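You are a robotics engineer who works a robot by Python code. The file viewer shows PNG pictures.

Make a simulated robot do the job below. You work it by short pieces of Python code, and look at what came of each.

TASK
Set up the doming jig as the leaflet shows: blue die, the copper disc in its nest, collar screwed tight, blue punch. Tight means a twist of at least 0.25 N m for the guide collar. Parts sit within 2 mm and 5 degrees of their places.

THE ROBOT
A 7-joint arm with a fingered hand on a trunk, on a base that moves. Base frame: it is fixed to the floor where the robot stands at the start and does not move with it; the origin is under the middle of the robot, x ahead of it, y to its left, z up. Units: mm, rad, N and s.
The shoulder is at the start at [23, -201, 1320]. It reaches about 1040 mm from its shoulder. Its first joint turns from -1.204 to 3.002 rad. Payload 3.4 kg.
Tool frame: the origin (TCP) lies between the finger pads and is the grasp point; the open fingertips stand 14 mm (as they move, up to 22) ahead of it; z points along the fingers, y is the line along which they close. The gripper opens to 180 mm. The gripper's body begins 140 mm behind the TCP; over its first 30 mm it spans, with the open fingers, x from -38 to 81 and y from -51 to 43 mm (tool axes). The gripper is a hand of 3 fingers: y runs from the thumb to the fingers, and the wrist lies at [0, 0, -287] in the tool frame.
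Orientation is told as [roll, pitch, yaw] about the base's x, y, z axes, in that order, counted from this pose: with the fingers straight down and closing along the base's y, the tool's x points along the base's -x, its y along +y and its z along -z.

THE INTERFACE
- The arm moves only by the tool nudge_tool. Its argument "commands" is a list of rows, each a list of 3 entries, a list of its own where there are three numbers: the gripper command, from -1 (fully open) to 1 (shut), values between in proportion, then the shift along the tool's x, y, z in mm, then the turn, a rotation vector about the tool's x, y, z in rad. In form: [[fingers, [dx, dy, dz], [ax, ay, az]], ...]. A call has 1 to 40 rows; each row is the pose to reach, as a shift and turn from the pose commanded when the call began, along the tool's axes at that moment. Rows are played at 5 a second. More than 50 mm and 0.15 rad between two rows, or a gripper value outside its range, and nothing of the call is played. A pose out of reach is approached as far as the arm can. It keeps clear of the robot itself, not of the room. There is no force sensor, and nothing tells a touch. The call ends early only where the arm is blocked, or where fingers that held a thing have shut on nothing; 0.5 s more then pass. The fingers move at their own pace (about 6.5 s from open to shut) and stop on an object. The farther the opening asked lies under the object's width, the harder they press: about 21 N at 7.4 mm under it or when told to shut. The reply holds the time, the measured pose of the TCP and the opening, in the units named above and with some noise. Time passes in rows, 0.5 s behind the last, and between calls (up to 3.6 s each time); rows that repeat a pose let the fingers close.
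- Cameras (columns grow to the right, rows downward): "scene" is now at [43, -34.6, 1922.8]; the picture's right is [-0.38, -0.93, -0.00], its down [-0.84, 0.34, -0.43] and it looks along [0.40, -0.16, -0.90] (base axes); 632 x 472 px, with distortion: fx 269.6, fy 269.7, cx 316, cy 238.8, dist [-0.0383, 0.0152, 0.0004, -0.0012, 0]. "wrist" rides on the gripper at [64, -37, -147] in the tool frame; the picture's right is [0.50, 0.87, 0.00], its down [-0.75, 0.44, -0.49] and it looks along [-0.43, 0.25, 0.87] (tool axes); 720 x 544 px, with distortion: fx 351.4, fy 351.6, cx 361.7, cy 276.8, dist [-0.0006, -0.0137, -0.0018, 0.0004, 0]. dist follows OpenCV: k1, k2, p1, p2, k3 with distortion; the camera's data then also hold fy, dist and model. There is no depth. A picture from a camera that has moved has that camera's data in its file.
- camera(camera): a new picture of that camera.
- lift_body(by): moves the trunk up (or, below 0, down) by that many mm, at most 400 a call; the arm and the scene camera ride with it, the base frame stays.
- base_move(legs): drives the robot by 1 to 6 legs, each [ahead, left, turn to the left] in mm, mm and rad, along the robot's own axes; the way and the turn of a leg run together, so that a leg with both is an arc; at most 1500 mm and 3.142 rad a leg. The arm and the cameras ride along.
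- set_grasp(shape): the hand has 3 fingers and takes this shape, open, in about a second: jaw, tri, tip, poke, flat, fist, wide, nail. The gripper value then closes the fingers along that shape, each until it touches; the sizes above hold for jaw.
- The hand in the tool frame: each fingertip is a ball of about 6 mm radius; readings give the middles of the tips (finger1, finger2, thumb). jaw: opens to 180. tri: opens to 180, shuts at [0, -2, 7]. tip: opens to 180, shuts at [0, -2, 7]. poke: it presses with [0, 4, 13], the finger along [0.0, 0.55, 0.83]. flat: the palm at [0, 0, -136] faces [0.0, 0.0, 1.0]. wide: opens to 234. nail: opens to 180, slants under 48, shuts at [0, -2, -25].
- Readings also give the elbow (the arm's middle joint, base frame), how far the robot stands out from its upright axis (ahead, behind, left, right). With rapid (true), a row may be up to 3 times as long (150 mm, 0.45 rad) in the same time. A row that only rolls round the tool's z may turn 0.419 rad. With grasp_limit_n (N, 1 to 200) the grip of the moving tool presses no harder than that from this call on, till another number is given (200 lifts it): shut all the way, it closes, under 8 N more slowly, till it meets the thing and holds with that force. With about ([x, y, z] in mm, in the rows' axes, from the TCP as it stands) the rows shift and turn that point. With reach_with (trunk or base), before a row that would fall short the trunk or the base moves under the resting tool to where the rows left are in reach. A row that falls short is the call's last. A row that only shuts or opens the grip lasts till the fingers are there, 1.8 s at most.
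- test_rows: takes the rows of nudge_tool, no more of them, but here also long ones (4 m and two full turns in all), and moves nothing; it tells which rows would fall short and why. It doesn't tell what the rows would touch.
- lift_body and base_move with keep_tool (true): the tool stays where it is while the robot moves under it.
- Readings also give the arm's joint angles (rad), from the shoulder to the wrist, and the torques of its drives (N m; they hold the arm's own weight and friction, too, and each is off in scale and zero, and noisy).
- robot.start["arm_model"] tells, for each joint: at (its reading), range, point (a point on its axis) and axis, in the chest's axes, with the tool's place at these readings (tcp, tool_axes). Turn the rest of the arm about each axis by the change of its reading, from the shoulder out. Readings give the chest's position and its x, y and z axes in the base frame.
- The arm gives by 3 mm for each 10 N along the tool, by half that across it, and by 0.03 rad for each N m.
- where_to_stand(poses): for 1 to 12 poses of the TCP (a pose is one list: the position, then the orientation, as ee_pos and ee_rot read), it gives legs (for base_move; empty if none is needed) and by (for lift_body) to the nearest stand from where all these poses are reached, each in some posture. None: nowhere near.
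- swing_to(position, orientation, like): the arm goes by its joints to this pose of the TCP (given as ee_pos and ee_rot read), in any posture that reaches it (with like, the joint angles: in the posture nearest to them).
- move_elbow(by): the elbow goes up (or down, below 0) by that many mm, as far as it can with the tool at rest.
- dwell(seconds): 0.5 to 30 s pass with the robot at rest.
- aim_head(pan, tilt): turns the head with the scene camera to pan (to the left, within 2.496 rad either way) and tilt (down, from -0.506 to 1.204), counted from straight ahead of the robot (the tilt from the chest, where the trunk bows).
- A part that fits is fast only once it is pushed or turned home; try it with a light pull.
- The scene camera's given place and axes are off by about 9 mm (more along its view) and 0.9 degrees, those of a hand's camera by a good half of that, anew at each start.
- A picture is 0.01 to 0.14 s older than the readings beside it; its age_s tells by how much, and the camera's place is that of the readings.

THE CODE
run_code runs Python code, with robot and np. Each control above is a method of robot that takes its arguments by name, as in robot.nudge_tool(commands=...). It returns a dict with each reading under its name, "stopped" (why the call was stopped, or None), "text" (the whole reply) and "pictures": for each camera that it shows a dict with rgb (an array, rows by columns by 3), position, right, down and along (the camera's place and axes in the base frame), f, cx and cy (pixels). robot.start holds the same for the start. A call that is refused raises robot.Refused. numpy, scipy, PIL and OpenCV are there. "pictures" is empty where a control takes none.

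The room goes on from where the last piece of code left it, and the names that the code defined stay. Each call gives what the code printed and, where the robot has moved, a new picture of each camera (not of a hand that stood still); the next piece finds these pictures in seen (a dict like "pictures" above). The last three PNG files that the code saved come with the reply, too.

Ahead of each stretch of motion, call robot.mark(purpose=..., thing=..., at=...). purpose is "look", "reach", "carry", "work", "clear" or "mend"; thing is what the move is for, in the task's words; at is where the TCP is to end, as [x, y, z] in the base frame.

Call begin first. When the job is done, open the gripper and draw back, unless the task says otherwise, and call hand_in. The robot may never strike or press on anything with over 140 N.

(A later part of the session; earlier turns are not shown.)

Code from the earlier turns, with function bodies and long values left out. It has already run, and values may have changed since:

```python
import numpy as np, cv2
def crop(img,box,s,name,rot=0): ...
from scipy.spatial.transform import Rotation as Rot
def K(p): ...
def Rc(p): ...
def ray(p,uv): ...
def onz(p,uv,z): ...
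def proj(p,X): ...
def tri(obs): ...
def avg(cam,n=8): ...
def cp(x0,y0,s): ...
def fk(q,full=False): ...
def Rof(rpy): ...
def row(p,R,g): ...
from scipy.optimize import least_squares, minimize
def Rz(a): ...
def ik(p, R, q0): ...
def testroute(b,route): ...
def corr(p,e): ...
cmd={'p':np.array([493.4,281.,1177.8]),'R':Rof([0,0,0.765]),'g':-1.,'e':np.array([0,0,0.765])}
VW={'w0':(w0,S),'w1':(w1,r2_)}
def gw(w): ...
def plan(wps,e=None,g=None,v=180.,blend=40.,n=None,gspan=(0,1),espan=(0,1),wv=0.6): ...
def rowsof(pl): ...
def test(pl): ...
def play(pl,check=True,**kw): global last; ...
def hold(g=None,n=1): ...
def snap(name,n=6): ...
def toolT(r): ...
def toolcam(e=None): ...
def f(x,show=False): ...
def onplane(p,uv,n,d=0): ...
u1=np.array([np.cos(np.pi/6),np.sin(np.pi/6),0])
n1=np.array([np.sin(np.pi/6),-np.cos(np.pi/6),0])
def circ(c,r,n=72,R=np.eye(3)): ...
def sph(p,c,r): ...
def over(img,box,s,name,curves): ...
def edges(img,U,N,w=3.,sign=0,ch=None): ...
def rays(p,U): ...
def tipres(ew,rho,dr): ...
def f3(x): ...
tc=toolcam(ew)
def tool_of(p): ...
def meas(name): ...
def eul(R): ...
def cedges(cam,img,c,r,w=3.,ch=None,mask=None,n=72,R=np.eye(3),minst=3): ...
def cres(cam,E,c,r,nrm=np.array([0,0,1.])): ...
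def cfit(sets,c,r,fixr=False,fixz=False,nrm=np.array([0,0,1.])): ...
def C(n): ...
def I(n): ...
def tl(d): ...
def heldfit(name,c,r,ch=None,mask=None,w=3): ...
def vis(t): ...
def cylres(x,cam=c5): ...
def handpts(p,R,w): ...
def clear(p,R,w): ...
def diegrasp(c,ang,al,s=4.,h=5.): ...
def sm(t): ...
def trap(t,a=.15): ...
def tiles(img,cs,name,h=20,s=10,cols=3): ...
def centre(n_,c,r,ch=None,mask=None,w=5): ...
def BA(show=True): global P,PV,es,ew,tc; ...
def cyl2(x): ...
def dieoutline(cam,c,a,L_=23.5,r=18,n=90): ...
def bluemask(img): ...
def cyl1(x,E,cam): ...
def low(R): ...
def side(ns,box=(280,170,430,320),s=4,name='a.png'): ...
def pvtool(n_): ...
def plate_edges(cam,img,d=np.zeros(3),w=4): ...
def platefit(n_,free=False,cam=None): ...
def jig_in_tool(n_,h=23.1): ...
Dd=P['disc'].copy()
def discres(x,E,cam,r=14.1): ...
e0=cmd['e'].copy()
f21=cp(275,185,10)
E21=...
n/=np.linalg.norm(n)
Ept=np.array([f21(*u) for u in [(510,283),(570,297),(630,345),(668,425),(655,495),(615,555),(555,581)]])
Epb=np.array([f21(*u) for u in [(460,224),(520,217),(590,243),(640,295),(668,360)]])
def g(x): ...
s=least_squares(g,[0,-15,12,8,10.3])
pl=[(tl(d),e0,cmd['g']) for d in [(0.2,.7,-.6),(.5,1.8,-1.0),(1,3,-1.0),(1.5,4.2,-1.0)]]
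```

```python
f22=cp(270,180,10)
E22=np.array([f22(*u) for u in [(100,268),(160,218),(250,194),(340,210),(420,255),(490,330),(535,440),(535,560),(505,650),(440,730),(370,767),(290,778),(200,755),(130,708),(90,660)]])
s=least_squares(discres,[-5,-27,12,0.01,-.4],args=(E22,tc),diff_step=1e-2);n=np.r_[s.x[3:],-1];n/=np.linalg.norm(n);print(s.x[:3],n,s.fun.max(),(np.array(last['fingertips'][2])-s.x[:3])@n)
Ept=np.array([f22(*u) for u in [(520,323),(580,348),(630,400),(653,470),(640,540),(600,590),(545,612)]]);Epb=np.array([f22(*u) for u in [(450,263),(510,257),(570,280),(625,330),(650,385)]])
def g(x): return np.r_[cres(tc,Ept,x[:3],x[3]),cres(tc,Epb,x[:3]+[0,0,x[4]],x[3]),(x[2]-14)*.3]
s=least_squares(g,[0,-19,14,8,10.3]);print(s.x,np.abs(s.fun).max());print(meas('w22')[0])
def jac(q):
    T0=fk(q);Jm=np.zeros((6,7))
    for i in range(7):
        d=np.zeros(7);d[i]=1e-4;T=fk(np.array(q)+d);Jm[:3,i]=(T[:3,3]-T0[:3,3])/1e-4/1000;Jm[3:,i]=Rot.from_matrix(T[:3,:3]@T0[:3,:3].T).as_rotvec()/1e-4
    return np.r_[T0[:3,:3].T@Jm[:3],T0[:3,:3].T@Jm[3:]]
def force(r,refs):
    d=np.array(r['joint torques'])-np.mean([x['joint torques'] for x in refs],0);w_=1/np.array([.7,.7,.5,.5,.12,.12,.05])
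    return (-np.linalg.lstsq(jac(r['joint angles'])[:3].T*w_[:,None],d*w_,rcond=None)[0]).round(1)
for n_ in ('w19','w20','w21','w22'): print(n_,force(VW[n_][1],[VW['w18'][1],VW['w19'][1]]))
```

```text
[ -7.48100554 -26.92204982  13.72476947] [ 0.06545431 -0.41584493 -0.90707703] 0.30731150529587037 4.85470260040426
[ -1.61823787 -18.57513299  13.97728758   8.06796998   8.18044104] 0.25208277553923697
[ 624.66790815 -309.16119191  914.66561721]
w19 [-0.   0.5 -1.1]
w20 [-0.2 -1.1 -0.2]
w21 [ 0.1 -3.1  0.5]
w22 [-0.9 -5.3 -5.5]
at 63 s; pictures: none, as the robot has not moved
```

```python
pl=[(tl(d),e0,cmd['g']) for d in [(0,.3,-.5),(0,.8,-1.0),(0,1.4,-1.2)]]
play(pl);w23=snap('w23');print(force(last,[VW['w18'][1],VW['w19'][1]]))
side(['w22','w23'],(265,180,365,280),6)
```

```text
t 64.2 pos [624.8, -313.0, 914.1] rot [-0.003, 0.0, 2.698] d [ 1.4 -0.8  0.9] w 33.6 
 tips [[21.4, 12.1, 6.9], [-21.9, 12.2, 7.7], [-0.1, -21.2, 7.4]] 
 q [0.681, 2.084, -1.775, 1.393, -0.738, 0.771, -1.47] 
 tau [-2.45, 18.22, 5.8, -1.65, 0.65, -0.04, -0.05] elbow [353.2, -261.3, 1443.4] chest [39.4, 191.2, 1320.5]
[ 0.3  0.2 -0.9]
at 64 s; pictures: scene, wrist, a.png
```

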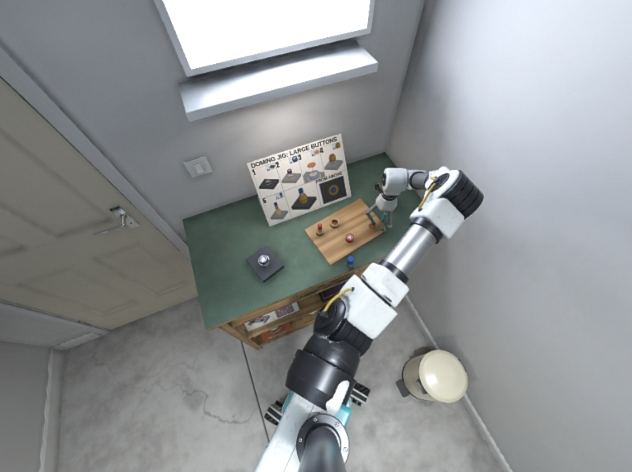

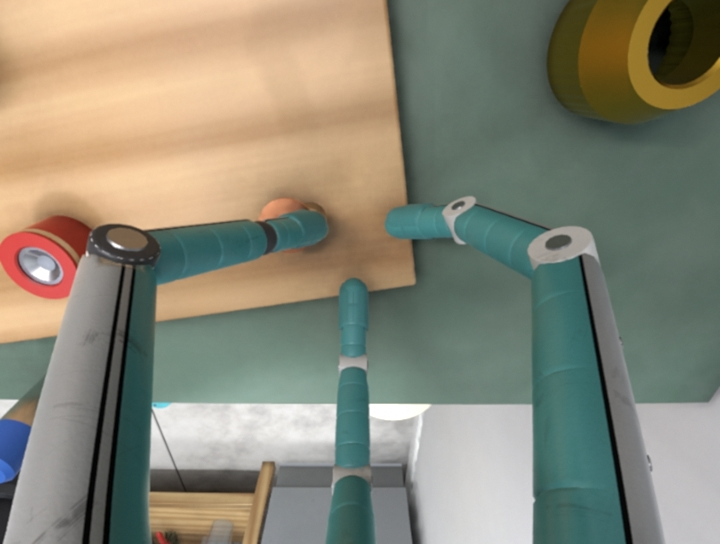

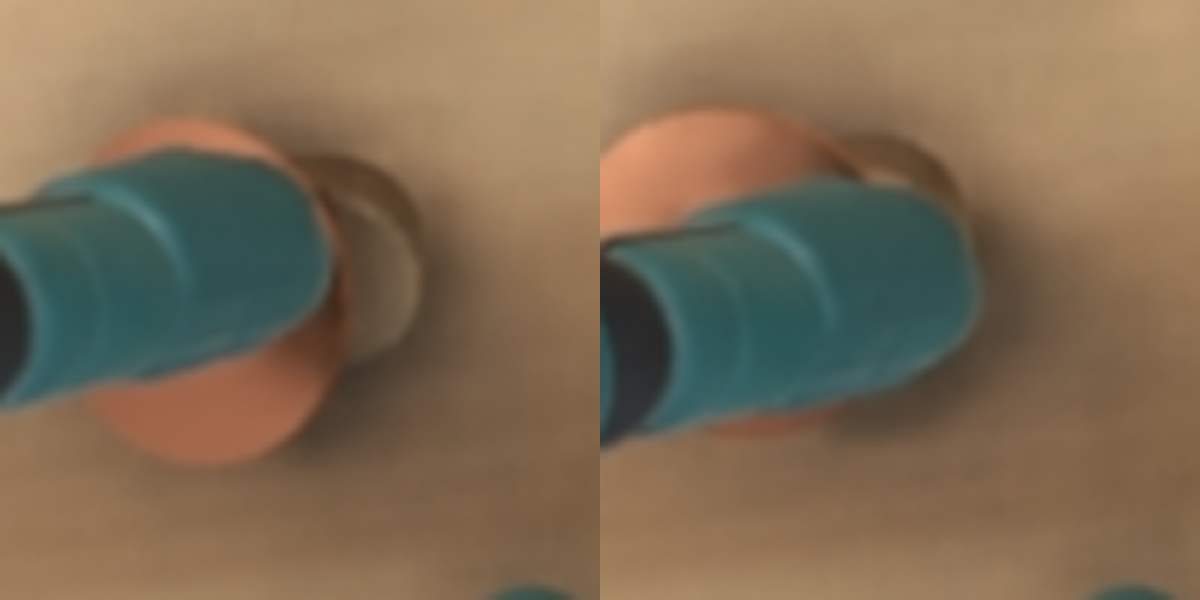

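```python
w23b=snap('w23b',12)
crop(I('w23b'),(245,180,345,270),12,'a.png')
f23=cp(165,180,6)
E23=np.array([f23(*u) for u in [(603,152),(650,117),(715,105),(780,117),(830,142),(862,175),(830,412),(790,432),(745,438),(705,427)]])
for n0 in ((0.01,-.6),(0.01,0.01),(.5,-.5),(-.4,-.4)):
    s=least_squares(discres,[-5,-35,15,*n0],args=(E23,tc),diff_step=1e-2);n=np.r_[s.x[3:],-1];n/=np.linalg.norm(n);print(s.x[:3],n,s.fun.max())
t,R=meas('w23');print(t,R.T@(Dd-t))
```

```text
[-11.15194845 -32.03045204  20.01634343] [ 0.09962985 -0.12505095 -0.98713533] 0.45991678143452613
[-11.09425783 -32.0376709   19.79074107] [ 0.10128144 -0.11057305 -0.98869392] 0.5112533307628878
[-10.18284571 -32.00829487  17.65532158] [ 0.05265074 -0.09468759 -0.99411376] 0.45176986903264327
[-11.11819085 -32.00897933  20.0041083 ] [ 0.09590754 -0.12884694 -0.98701581] 0.49717387656546597
[ 624.37299123 -313.74579687  914.64372858] [ -3.70991    -22.87660612  15.38345286]
at 64 s; pictures: a.png
```

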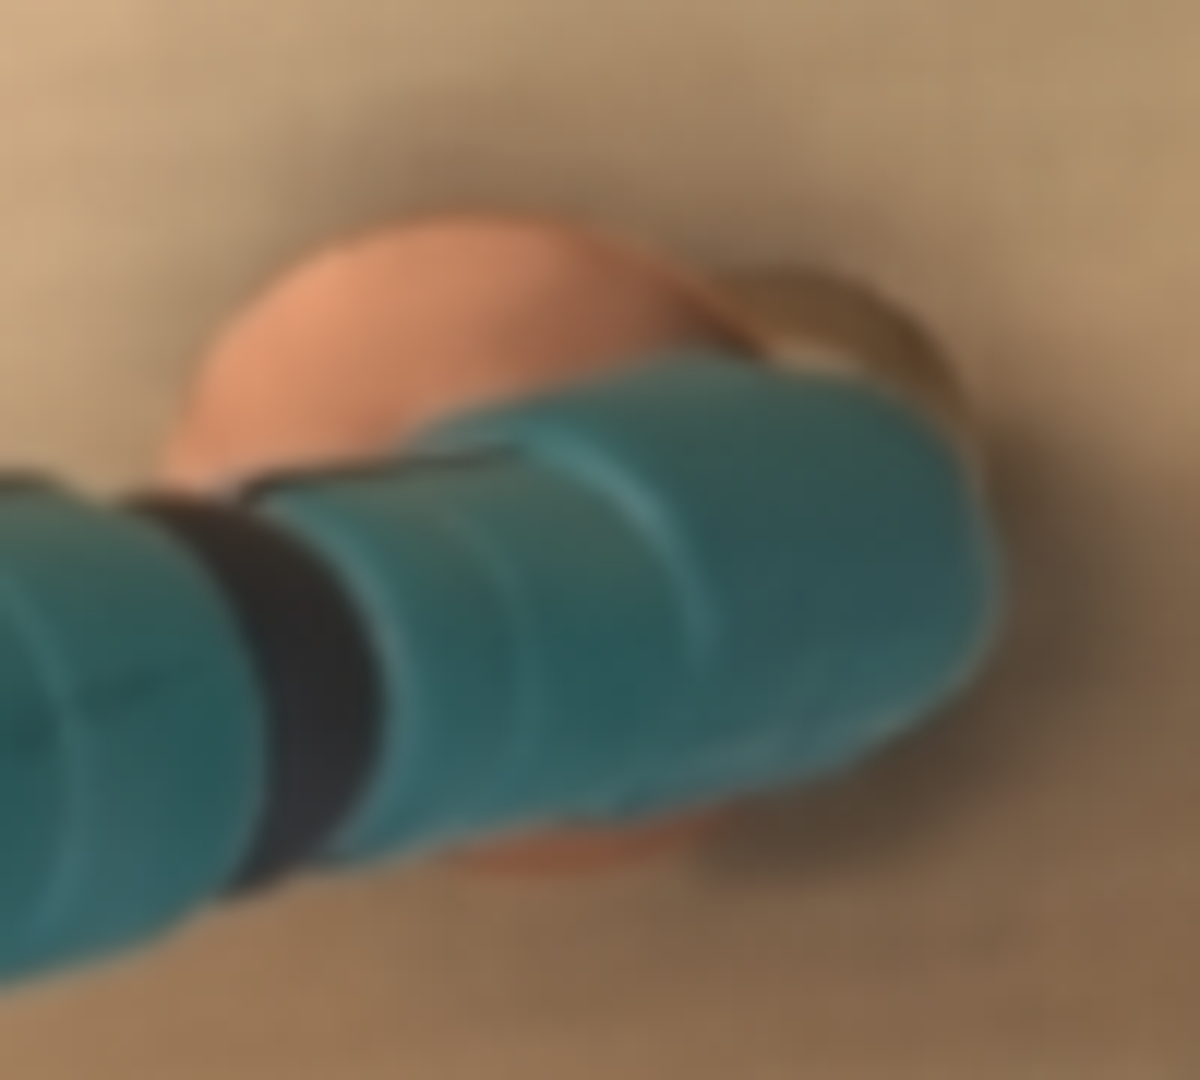

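```python
pl=[(tl(d),e0,cmd['g']) for d in [(-2.5,-1,0),(-5,-2,.3),(-5,-2,1.7),(-4.2,-.8,1.8),(-3.1,.8,1.8),(-2,2.4,1.8),(-1.1,3.8,1.8)]]
play(pl);w24=snap('w24');print(force(last,[VW['w18'][1],VW['w19'][1],VW['w23'][1]]))
side(['w23','w24'],(245,175,345,275),6)
```

```text
t 66.2 pos [620.4, -314.1, 914.4] rot [-0.01, -0.002, 2.699] d [-0.4  1.1  3. ] w 35.0 
 tips [[21.4, 12.1, 6.9], [-21.9, 12.2, 7.7], [-0.3, -24.7, 8.1]] 
 q [0.693, 2.089, -1.791, 1.395, -0.73, 0.768, -1.485] 
 tau [-3.47, 16.23, 3.37, -2.13, -0.09, -0.17, 0.04] elbow [351.3, -262.6, 1442.4] chest [38.1, 191.7, 1320.4]
[-0.6 -2.3 -7.1]
at 68 s; pictures: scene, wrist, a.png
```

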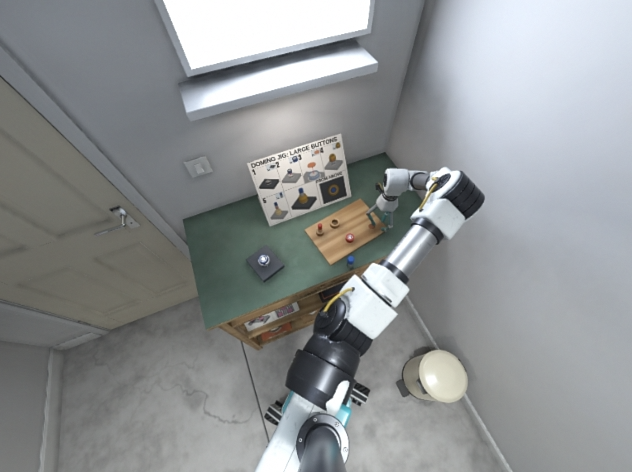

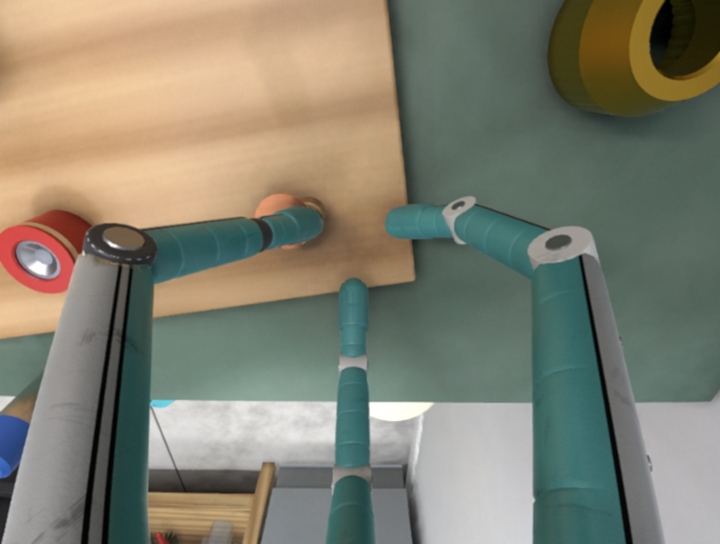

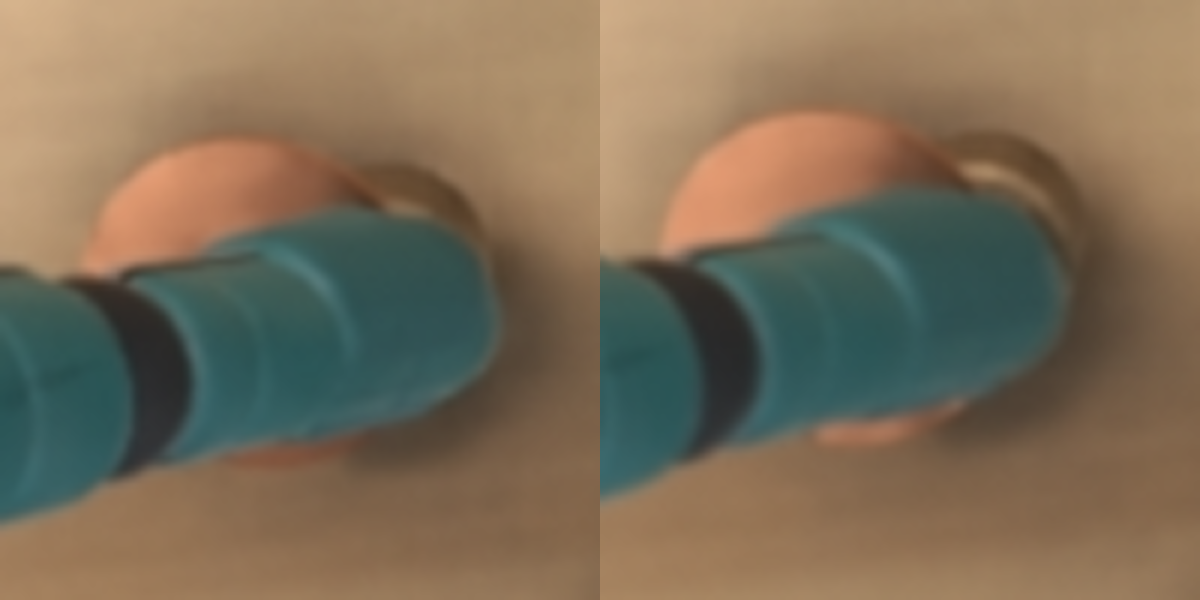

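```python
pl=[(tl(d),e0,cmd['g']) for d in [(.7,1.3,-.3),(1.4,2.6,-.5),(2.1,3.9,-.5),(2.8,5.2,-.5)]]
play(pl);w25=snap('w25');print(force(last,[VW['w18'][1],VW['w19'][1],VW['w23'][1]]))
side(['w24','w25'],(240,175,340,275),6)
```

```text
t 69.5 pos [621.1, -319.2, 913.7] rot [-0.005, 0.001, 2.7] d [-0.   1.9  1.8] w 36.5 
 tips [[21.4, 12.1, 6.9], [-21.9, 12.2, 7.7], [0.1, -25.0, 8.3]] 
 q [0.7, 2.086, -1.801, 1.379, -0.723, 0.773, -1.499] 
 tau [-3.59, 17.78, 3.86, -2.72, 0.06, -0.23, 0.0] elbow [351.2, -262.2, 1440.7] chest [39.4, 191.1, 1321.1]
[-0.7 -2.4 -4. ]
at 70 s; pictures: scene, wrist, a.png
```

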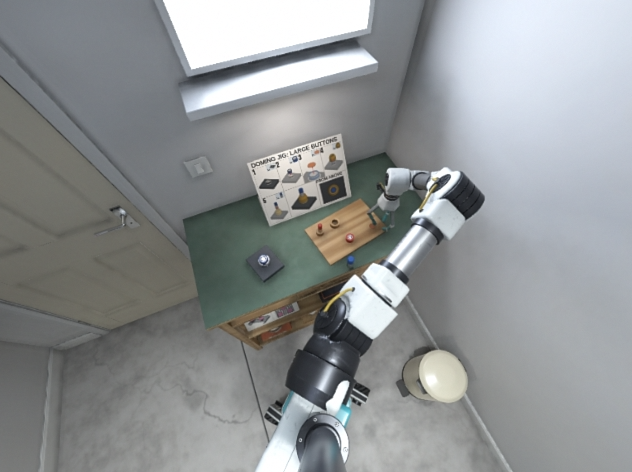

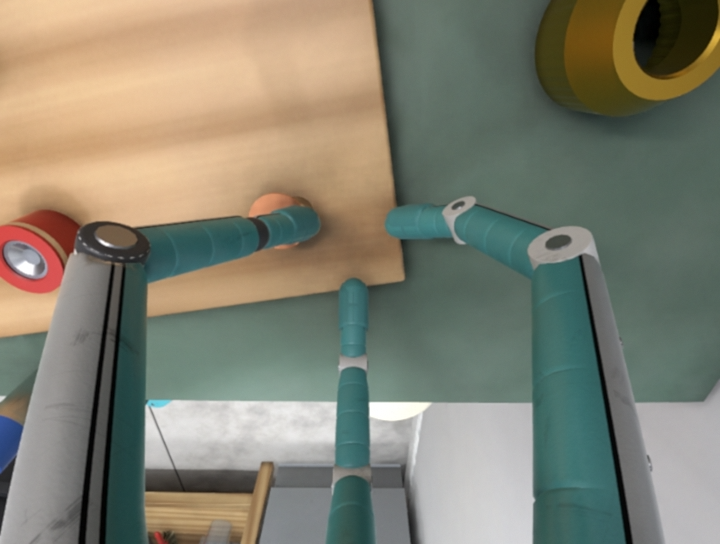

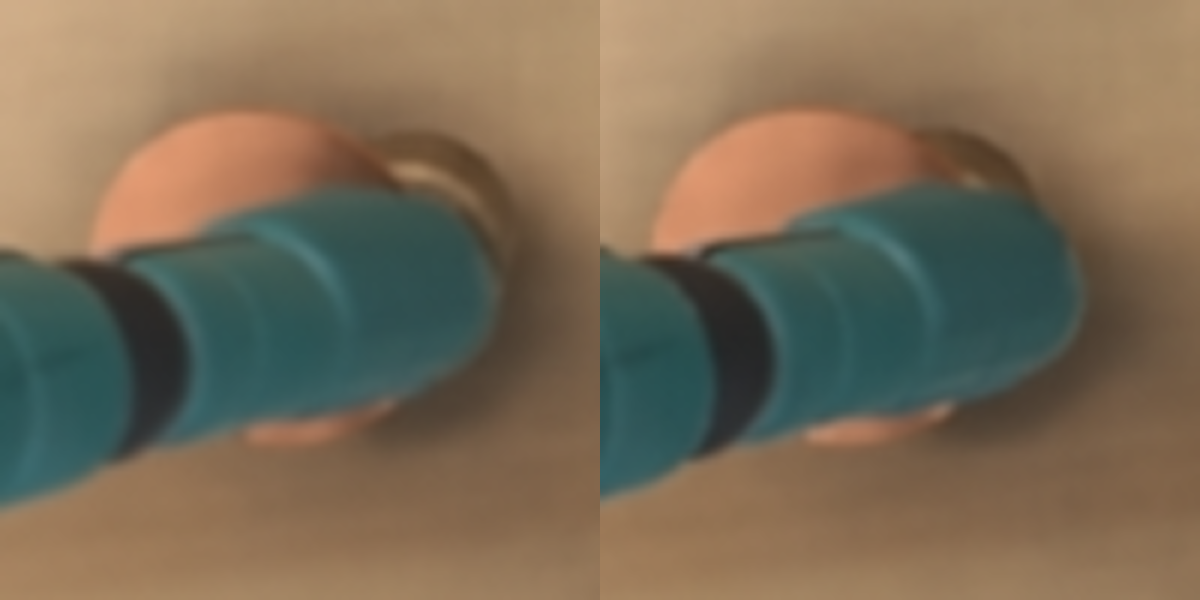

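```python
f25=cp(140,175,6)
E25=np.array([f25(*u) for u in [(652,238),(670,185),(715,135),(770,110),(820,106),(880,120),(930,148),(960,175),(950,415),(910,438),(860,447),(810,436)]])
s=least_squares(discres,[-8,-36,15,0.01,.01],args=(E25,tc),diff_step=1e-2);n=np.r_[s.x[3:],-1];n/=np.linalg.norm(n);print(s.x[:3],n,s.fun.max())
t,R=meas('w25');pk=R.T@(Dd-t);print(t,pk)
cd=cfit([(tc,E25)],np.array([-8,-36,14.8]),14.1,fixz=True);print(cd)
Epb=np.array([f25(*u) for u in [(920,130),(950,128),(985,141),(1015,165),(1035,200)]])
print(cfit([(tc,Epb)],np.array([-4,-30,15.4+8.6]),8.05,fixz=True,fixr=True))
```

```text
[ -6.95702209 -36.21382146   9.58677552] [-0.0485302  -0.02361764 -0.99854245] 0.46324402122046104
[ 621.79770846 -319.83773259  913.95353536] [ -3.99770464 -29.39712801  14.87377374]
(array([ -9.36409862, -36.44396068,  14.79999999]), np.float64(14.46052506916241), np.float64(0.06558927597903264))
(array([ -3.60376673, -30.62747323,  24.        ]), np.float64(8.049999902759174), np.float64(0.013223607446086305))
at 70 s; pictures: none, as the robot has not moved
```

```python
pl=[(tl(d),e0,cmd['g']) for d in [(1.1,.6,0),(2.2,1.2,0),(3.2,1.7,0),(3.5,1.8,-.4),(3.5,1.8,-1.2),(3.5,1.8,-3),(3.5,1.5,-7)]]
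play(pl);w26=snap('w26');print(force(last,[VW['w18'][1],VW['w19'][1],VW['w23'][1]]))
side(['w25','w26'],(235,170,335,270),6)
```

```text
t 71.5 pos [623.5, -324.2, 917.7] rot [0.0, -0.001, 2.697] d [-0.1 -0.3 -1.2] w 35.2 
 tips [[21.4, 12.1, 6.9], [-21.9, 12.2, 7.7], [0.6, -23.7, 7.3]] 
 q [0.691, 2.093, -1.789, 1.372, -0.726, 0.787, -1.499] 
 tau [-2.81, 19.56, 5.91, -2.57, 0.66, 0.01, -0.05] elbow [352.0, -263.0, 1444.8] chest [39.7, 189.8, 1321.5]
[ 0.3 -0.6  2.1]
at 72 s; pictures: scene, wrist, a.png
```

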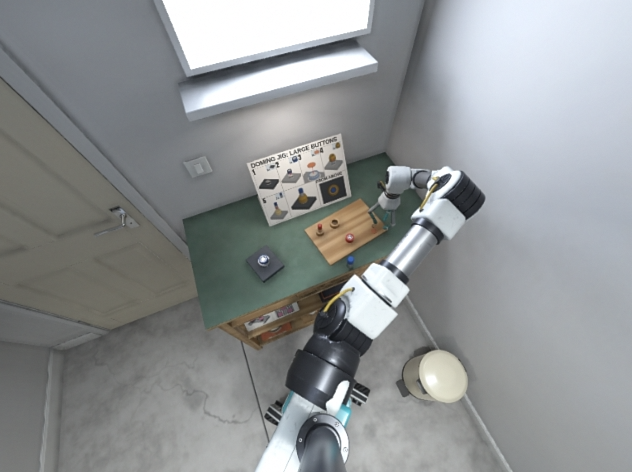

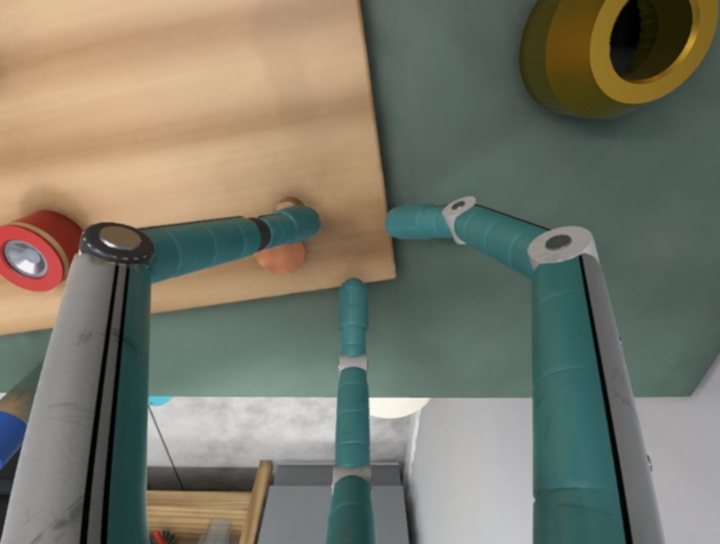

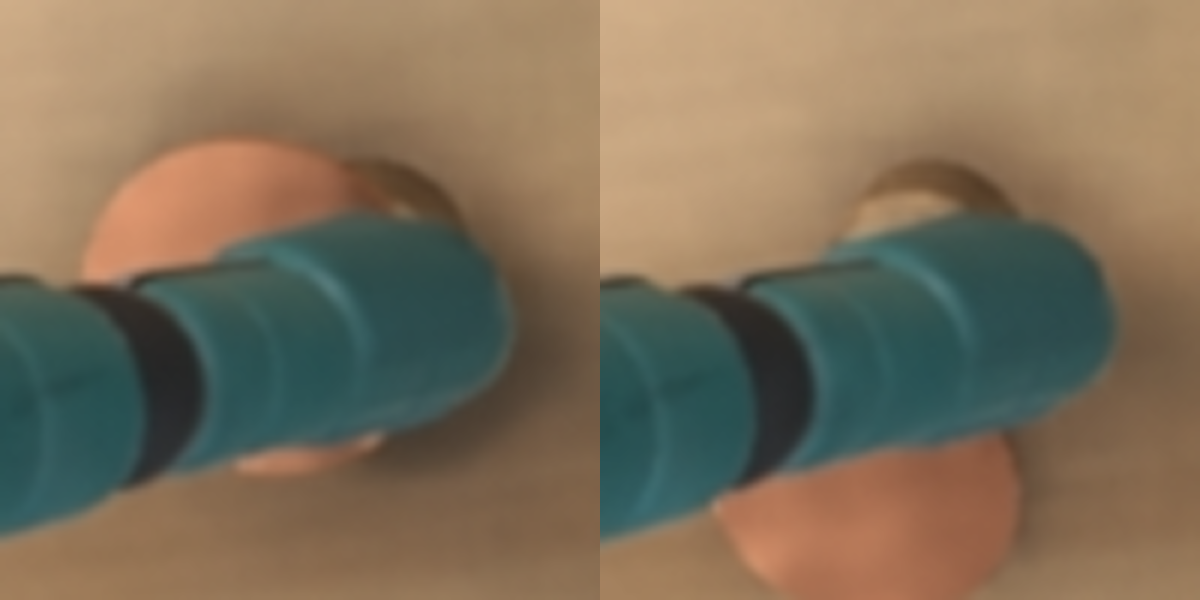

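```python
w26b=snap('w26b',12)
crop(I('w26b'),(235,185,335,285),11,'a.png')
t,R=meas('w26');print(t,R.T@(Dd-t))
c0=onz(C('w26'),(280,249),889)
E=cedges(C('w26'),I('w26b'),c0,14,w=4,ch=[-.7,1,-.45],mask=[(-15,165)])
for n0 in ((0.01,.01),(-.5,.01)):
    s=least_squares(discres,[*(R.T@(c0-t)),*n0],args=(E,tc),diff_step=1e-2);n=np.r_[s.x[3:],-1];n/=np.linalg.norm(n);print(t+R@s.x[:3],R@n,s.fun.max())
print(cfit([(C('w26'),E)],c0,14,fixz=True))
crop(I('w26b'),(505,0,720,135),5,'b.png')
```

```text
[ 623.73334549 -324.00914041  918.91900534] [ -7.50918031 -32.45340033  19.61495774]
[ 607.59484267 -283.76182793  889.09630903] [-0.04401768 -0.02165234  0.99879609] 0.5054062848996939
[ 609.74552361 -284.23666125  892.22920299] [0.00629788 0.02647045 0.99962976] 0.5040817804873858
(array([ 607.94315887, -283.66807505,  889.00000002]), np.float64(14.193402526317326), np.float64(0.075249347844208))
at 72 s; pictures: a.png, b.png
```

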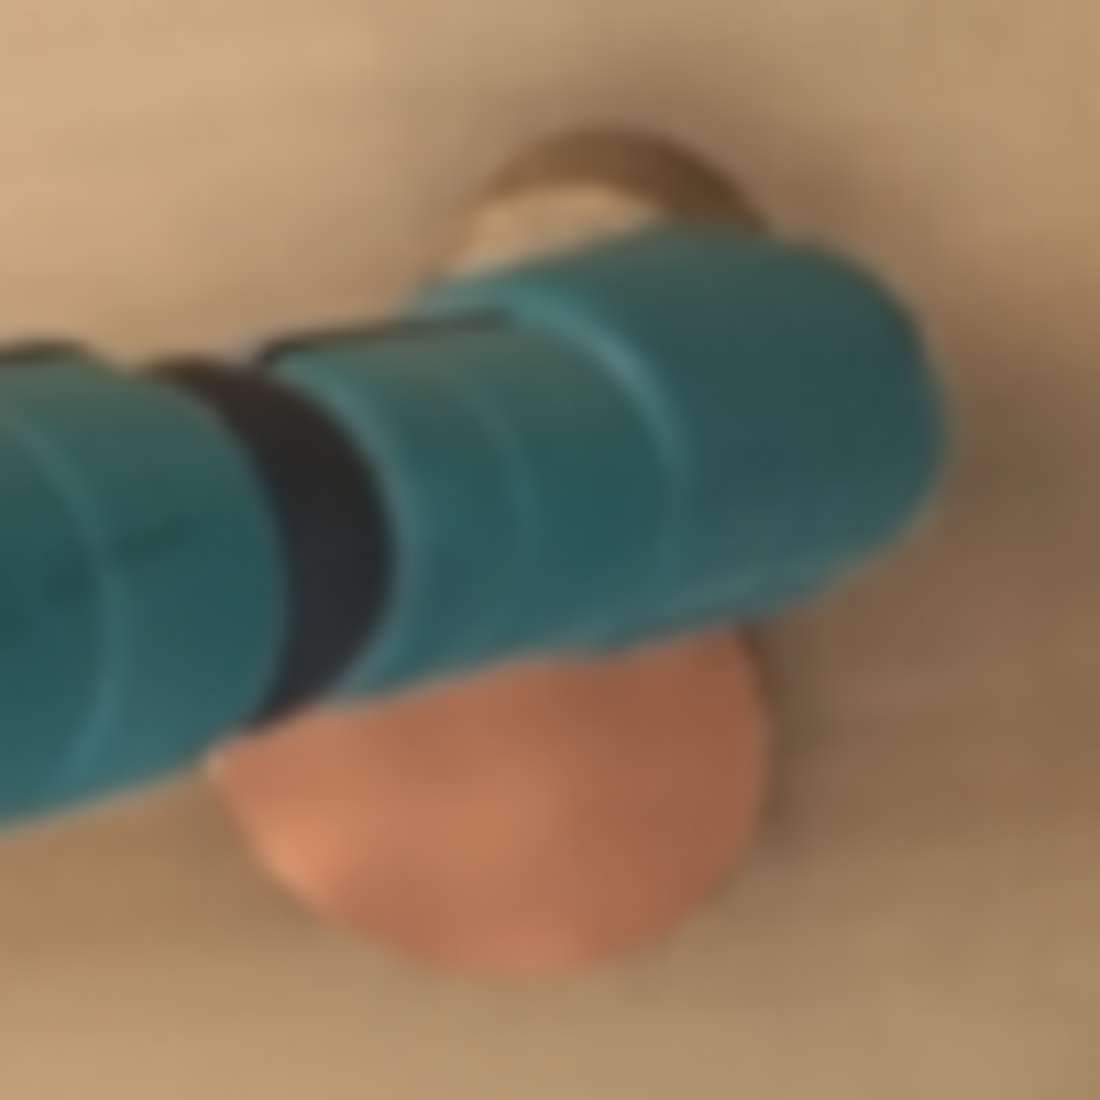

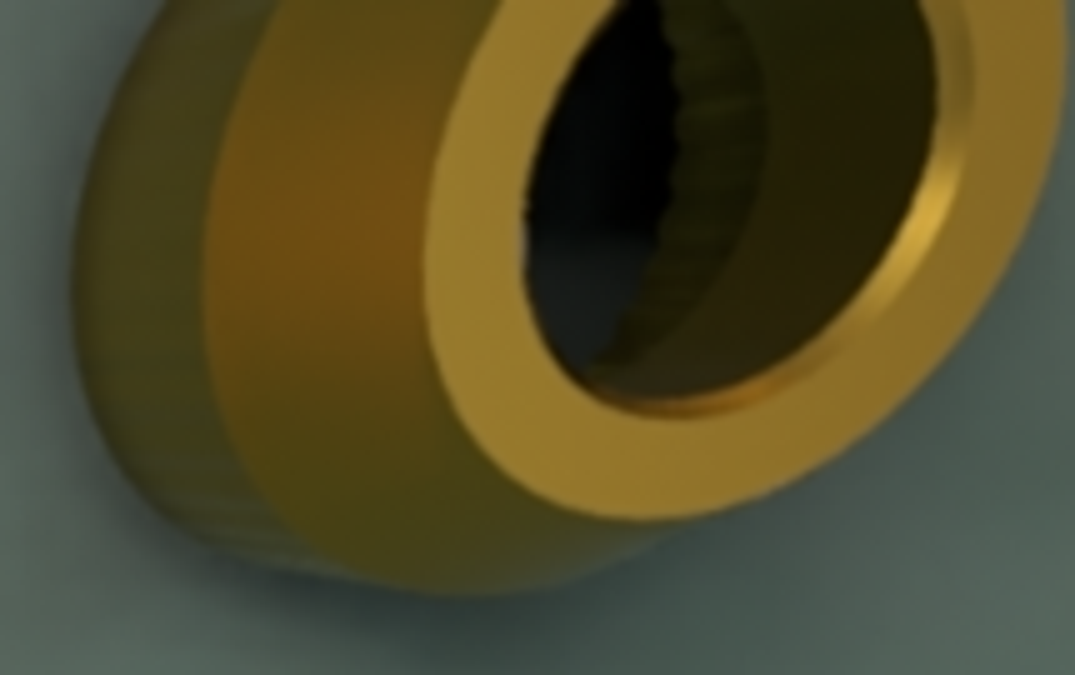

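```python
D2=np.array([608.,-283.7,889.]);off=np.array([0.3,-0.2,0.])
robot.mark(purpose='mend',thing='copper disc',at=[608.,-283.7,900.])
play(plan([cmd['p']+[0,3,14],np.array([608,-283.7,940])-off],e=[0,0,2.29],n=6,blend=10))
r=robot.set_grasp(shape='nail');print(r['text']);last=r
```

```text
t 73.3 pos [608.3, -283.5, 939.8] rot [-0.002, 0.0, 2.288] d [ 0.6  0.  -0.2] w 35.2 
 tips [[21.4, 12.1, 6.9], [-21.9, 12.2, 7.7], [0.6, -23.7, 7.3]] 
 q [0.525, 2.169, -1.676, 1.55, -0.695, 0.709, -1.028] 
 tau [-1.67, 20.83, 5.26, -2.12, 0.68, -0.11, -0.01] elbow [350.8, -244.1, 1485.0] chest [39.6, 190.0, 1321.5]
time: 74.2
ee_pos: [608.6, -283.4, 939.4]
ee_rot: [-0.002, 0.0, 2.29]
width: 179.3
shape: nail
fingertips: [[83.2, 48.0, 8.1], [-83.1, 48.0, 8.0], [0.2, -95.0, 7.7]]
joint angles: [0.525, 2.168, -1.676, 1.55, -0.695, 0.709, -1.028]
joint torques: [-1.39, 20.34, 5.38, -2.36, 0.62, -0.11, -0.09]
elbow: [349.7, -241.9, 1484.9]
trunk travel left (down, up): [-427.0, 115.0]
robot x, y, heading: [31.2, 195.7, 0.76]
stands out: [292.0, 284.0, 271.0, 837.0]
chest position: [39.7, 190.0, 1321.5]
chest axes: [[0.7212, 0.6927, -0.0082], [-0.6927, 0.7212, 0.007], [0.0108, 0.0006, 0.9999]]
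head pan, tilt: [-1.098, 1.051]
at 74 s; pictures: scene, wrist
```

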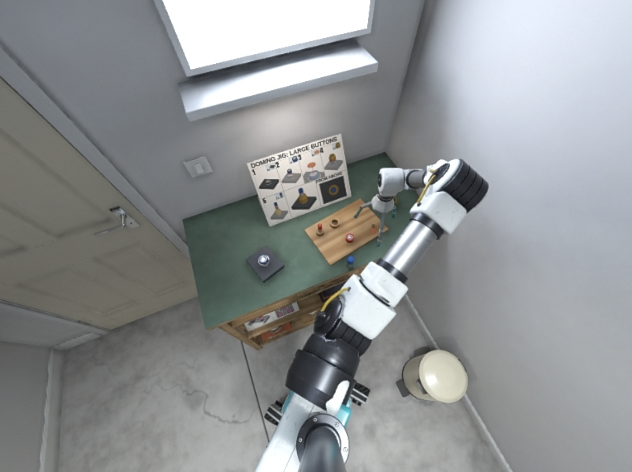

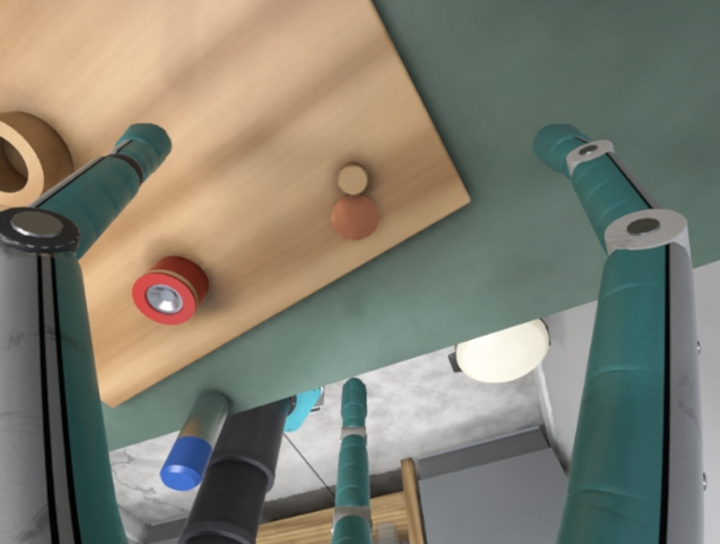

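```python
w27=snap('w27');cmd['g']=-1.
c,r_,e,E=centre('w27',D2,14.1,ch=[-.7,1,-.45],w=4,mask=[(-55,235)]);t,R=meas('w27');print(c,r_,R.T@(c-t))
pl=plan([cmd['p']+[0,0,-24]],n=27,g=gw(38),gspan=(0,.01))
play(pl,grasp_limit_n=5);w28=snap('w28')
crop(I('w28'),(230,150,490,370),4.5,'a.png')
```

```text
[ 607.73827443 -284.14306046  889.0000001 ] 14.071781261133488 [-0.21333611  0.96474699 50.9326449 ]
t 82.0 pos [608.5, -283.4, 916.2] rot [-0.002, 0.0, 2.29] d [0.8 0.1 0.2] w 37.3 
 tips [[21.7, 12.7, -25.0], [-22.3, 12.3, -24.7], [0.4, -24.6, -25.2]] 
 q [0.538, 2.124, -1.71, 1.531, -0.691, 0.672, -1.031] 
 tau [-1.86, 19.75, 5.1, -2.46, 0.52, -0.21, 0.01] elbow [359.4, -245.6, 1471.7] chest [39.7, 190.0, 1321.5]
at 82 s; pictures: scene, wrist, a.png
```

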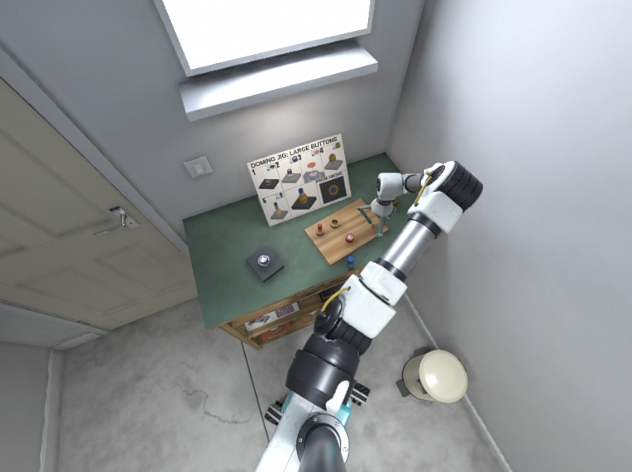

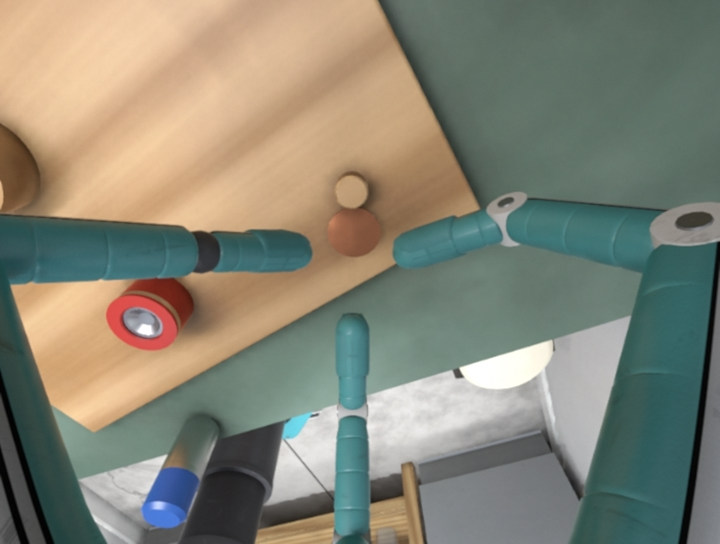

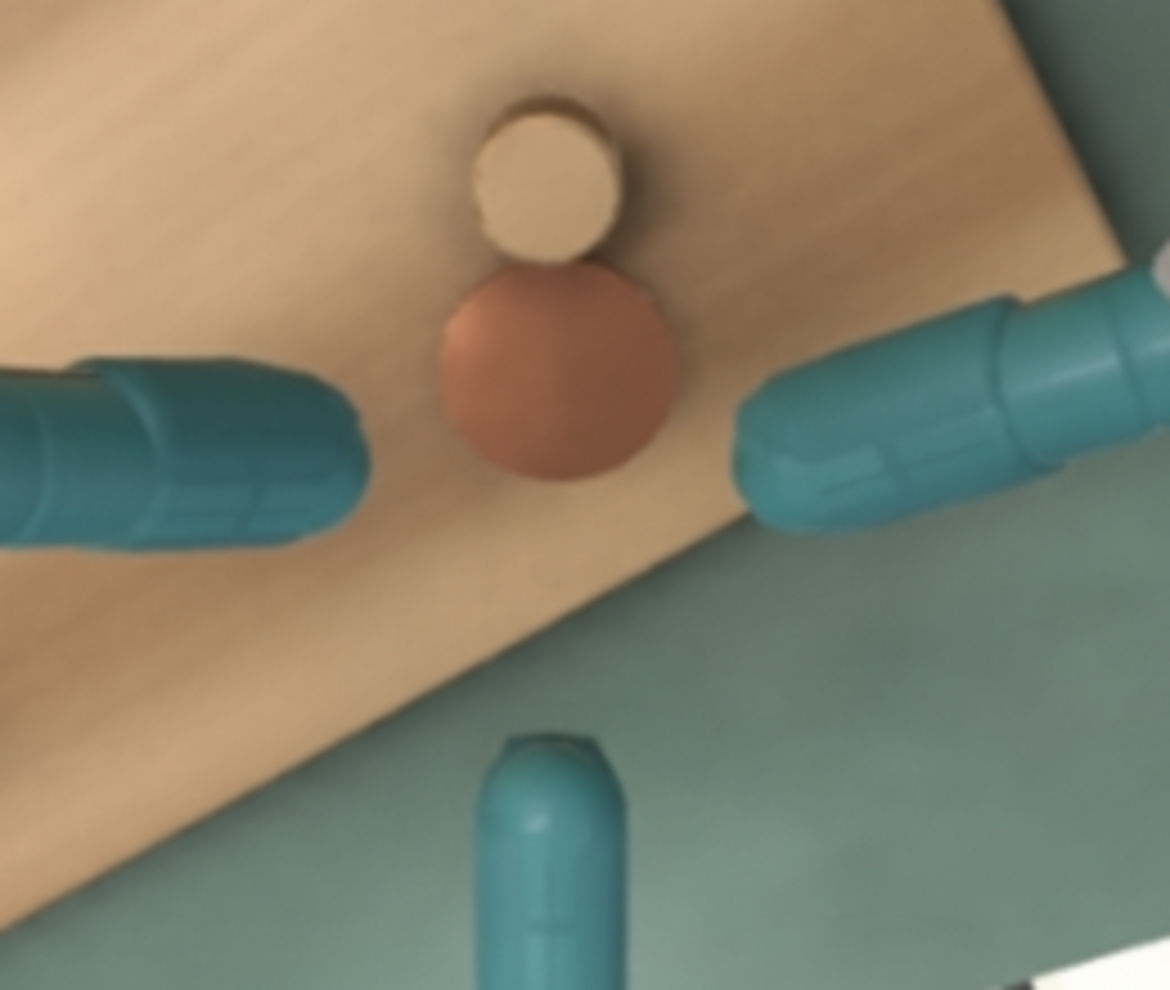

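```python
w28b=snap('w28b',16)
ft=tiles(I('w28b'),[(296,250),(352,326),(410,250)],'a.png',h=24,s=8)
c,r_,e,E=centre('w28b',D2,14.1,ch=[-.7,1,-.45],w=4,mask=[(-55,235)]);t,R=meas('w28');print(c,r_,R.T@(c-t),t,eul(R))
for nm,uv,d in [('j3 cap',(505,202),8),('j2 cap',(692,221),10)]:
    X=onplane(tc,uv,n1,d);print(nm,round(X@u1,1),round(X[2],1))
pc,r_,e,E=centre('w28b',np.array([631,-291.5,898.5]),8,w=3);print('peg',pc,r_)
```

```text
[ 608.92785965 -284.87440673  889.00000005] 14.177732531466443 [-0.62828436  0.80971128 27.85474332] [ 609.96890129 -284.84402973  916.85412738] [-0.00018238 -0.0011837   2.28786781]
j3 cap 60.9 -40.8
j2 cap 79.8 -87.8
peg [ 632.79980348 -291.88312914  898.50000025] 7.7937981822656015
at 82 s; pictures: a.png
```

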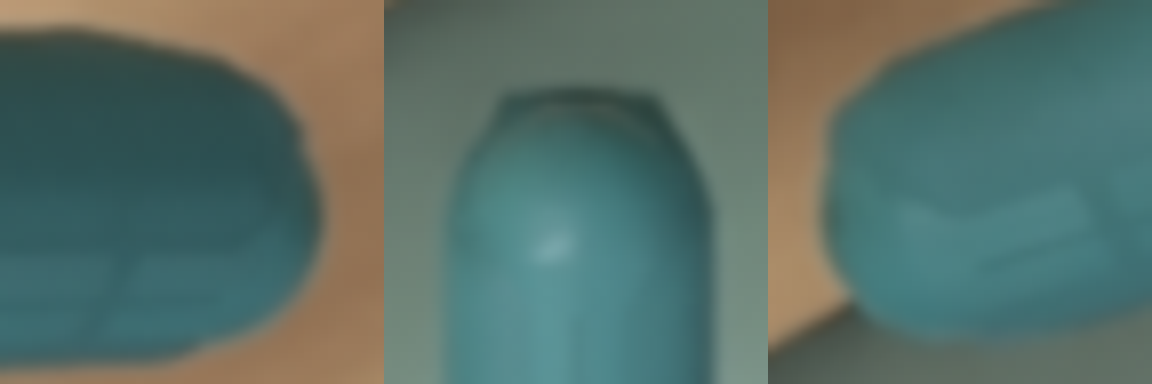

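```python
for uv in [(832,120),(888,62)]:
    X=onplane(tc,ft(*uv),n1,4.5);print('f1',round(X@u1,1),round(X[2],1))
for uv in [(300,125),(275,85),(228,57)]:
    X=onplane(tc,ft(*uv),np.array([1.,0,0]),4.9);print('th',round(-X[1],1),round(X[2],1))
for z in (-23,-21,-20,-19,-18,-17):
    X=onz(tc,ft(580,88),z);print(z,np.hypot(*X[:2]).round(1))
print(robot.test_rows(commands=[row(cmd['p']+[0,0,-46],cmd['R'],gw(38))])['text'])
```

```text
f1 22.0 -19.0
f1 25.5 -15.7
th 22.0 -20.5
th 23.8 -17.6
th 26.4 -17.1
-23 17.1
-21 18.5
-20 19.2
-19 19.9
-18 20.6
-17 21.3
every row is in reach
fingertips at the last pose, as now bent (base frame): [[613.0, -308.0, 895.0], [585.0, -275.0, 895.0], [627.0, -267.0, 895.0]]
at 82 s; pictures: scene, wrist
```

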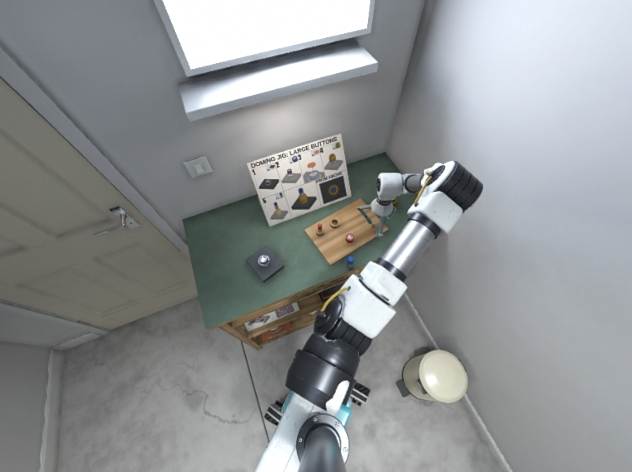

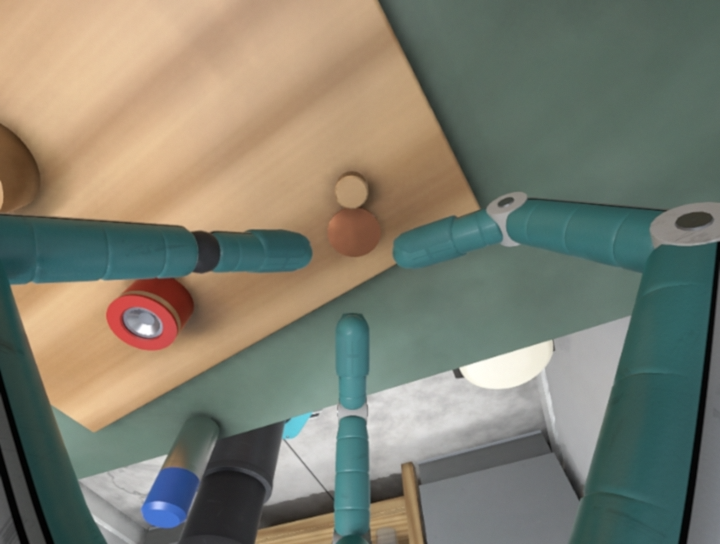

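```python
robot.mark(purpose='mend',thing='copper disc',at=[608.,-284.,870.])
REF=[VW['w27'][1],VW['w28'][1],VW['w26'][1]]
p1=tl([-0.5,0.8,45.7])
pl=plan([p1+[0,0,3]],n=6)[:-1]+[(p1+[0,0,dz],cmd['e'].copy(),cmd['g']) for dz in (2,.8,0)]
play(pl);w29=snap('w29');print(force(last,REF))
print(heldfit('w29',[0,0,-18],14.1,[-.7,1,-.45],w=5,mask=[(-55,235)]))
crop(I('w29'),(260,170,450,350),6,'a.png')
```

```text
t 83.9 pos [606.7, -284.2, 871.9] rot [-0.002, 0.0, 2.29] d [-0.1 -0.5  1.6] w 37.3 
 tips [[21.7, 12.7, -25.0], [-22.3, 12.3, -24.7], [0.4, -24.6, -25.2]] 
 q [0.564, 2.039, -1.784, 1.492, -0.674, 0.604, -1.047] 
 tau [-1.41, 19.94, 4.08, -2.47, 0.54, -0.18, 0.01] elbow [373.5, -250.2, 1441.8] chest [39.8, 190.0, 1321.5]
[-0.5 -0.5 -1.4]
(array([  0.7 ,  -0.4 , -18.55]), np.float64(0.042))
at 84 s; pictures: scene, wrist, a.png
```

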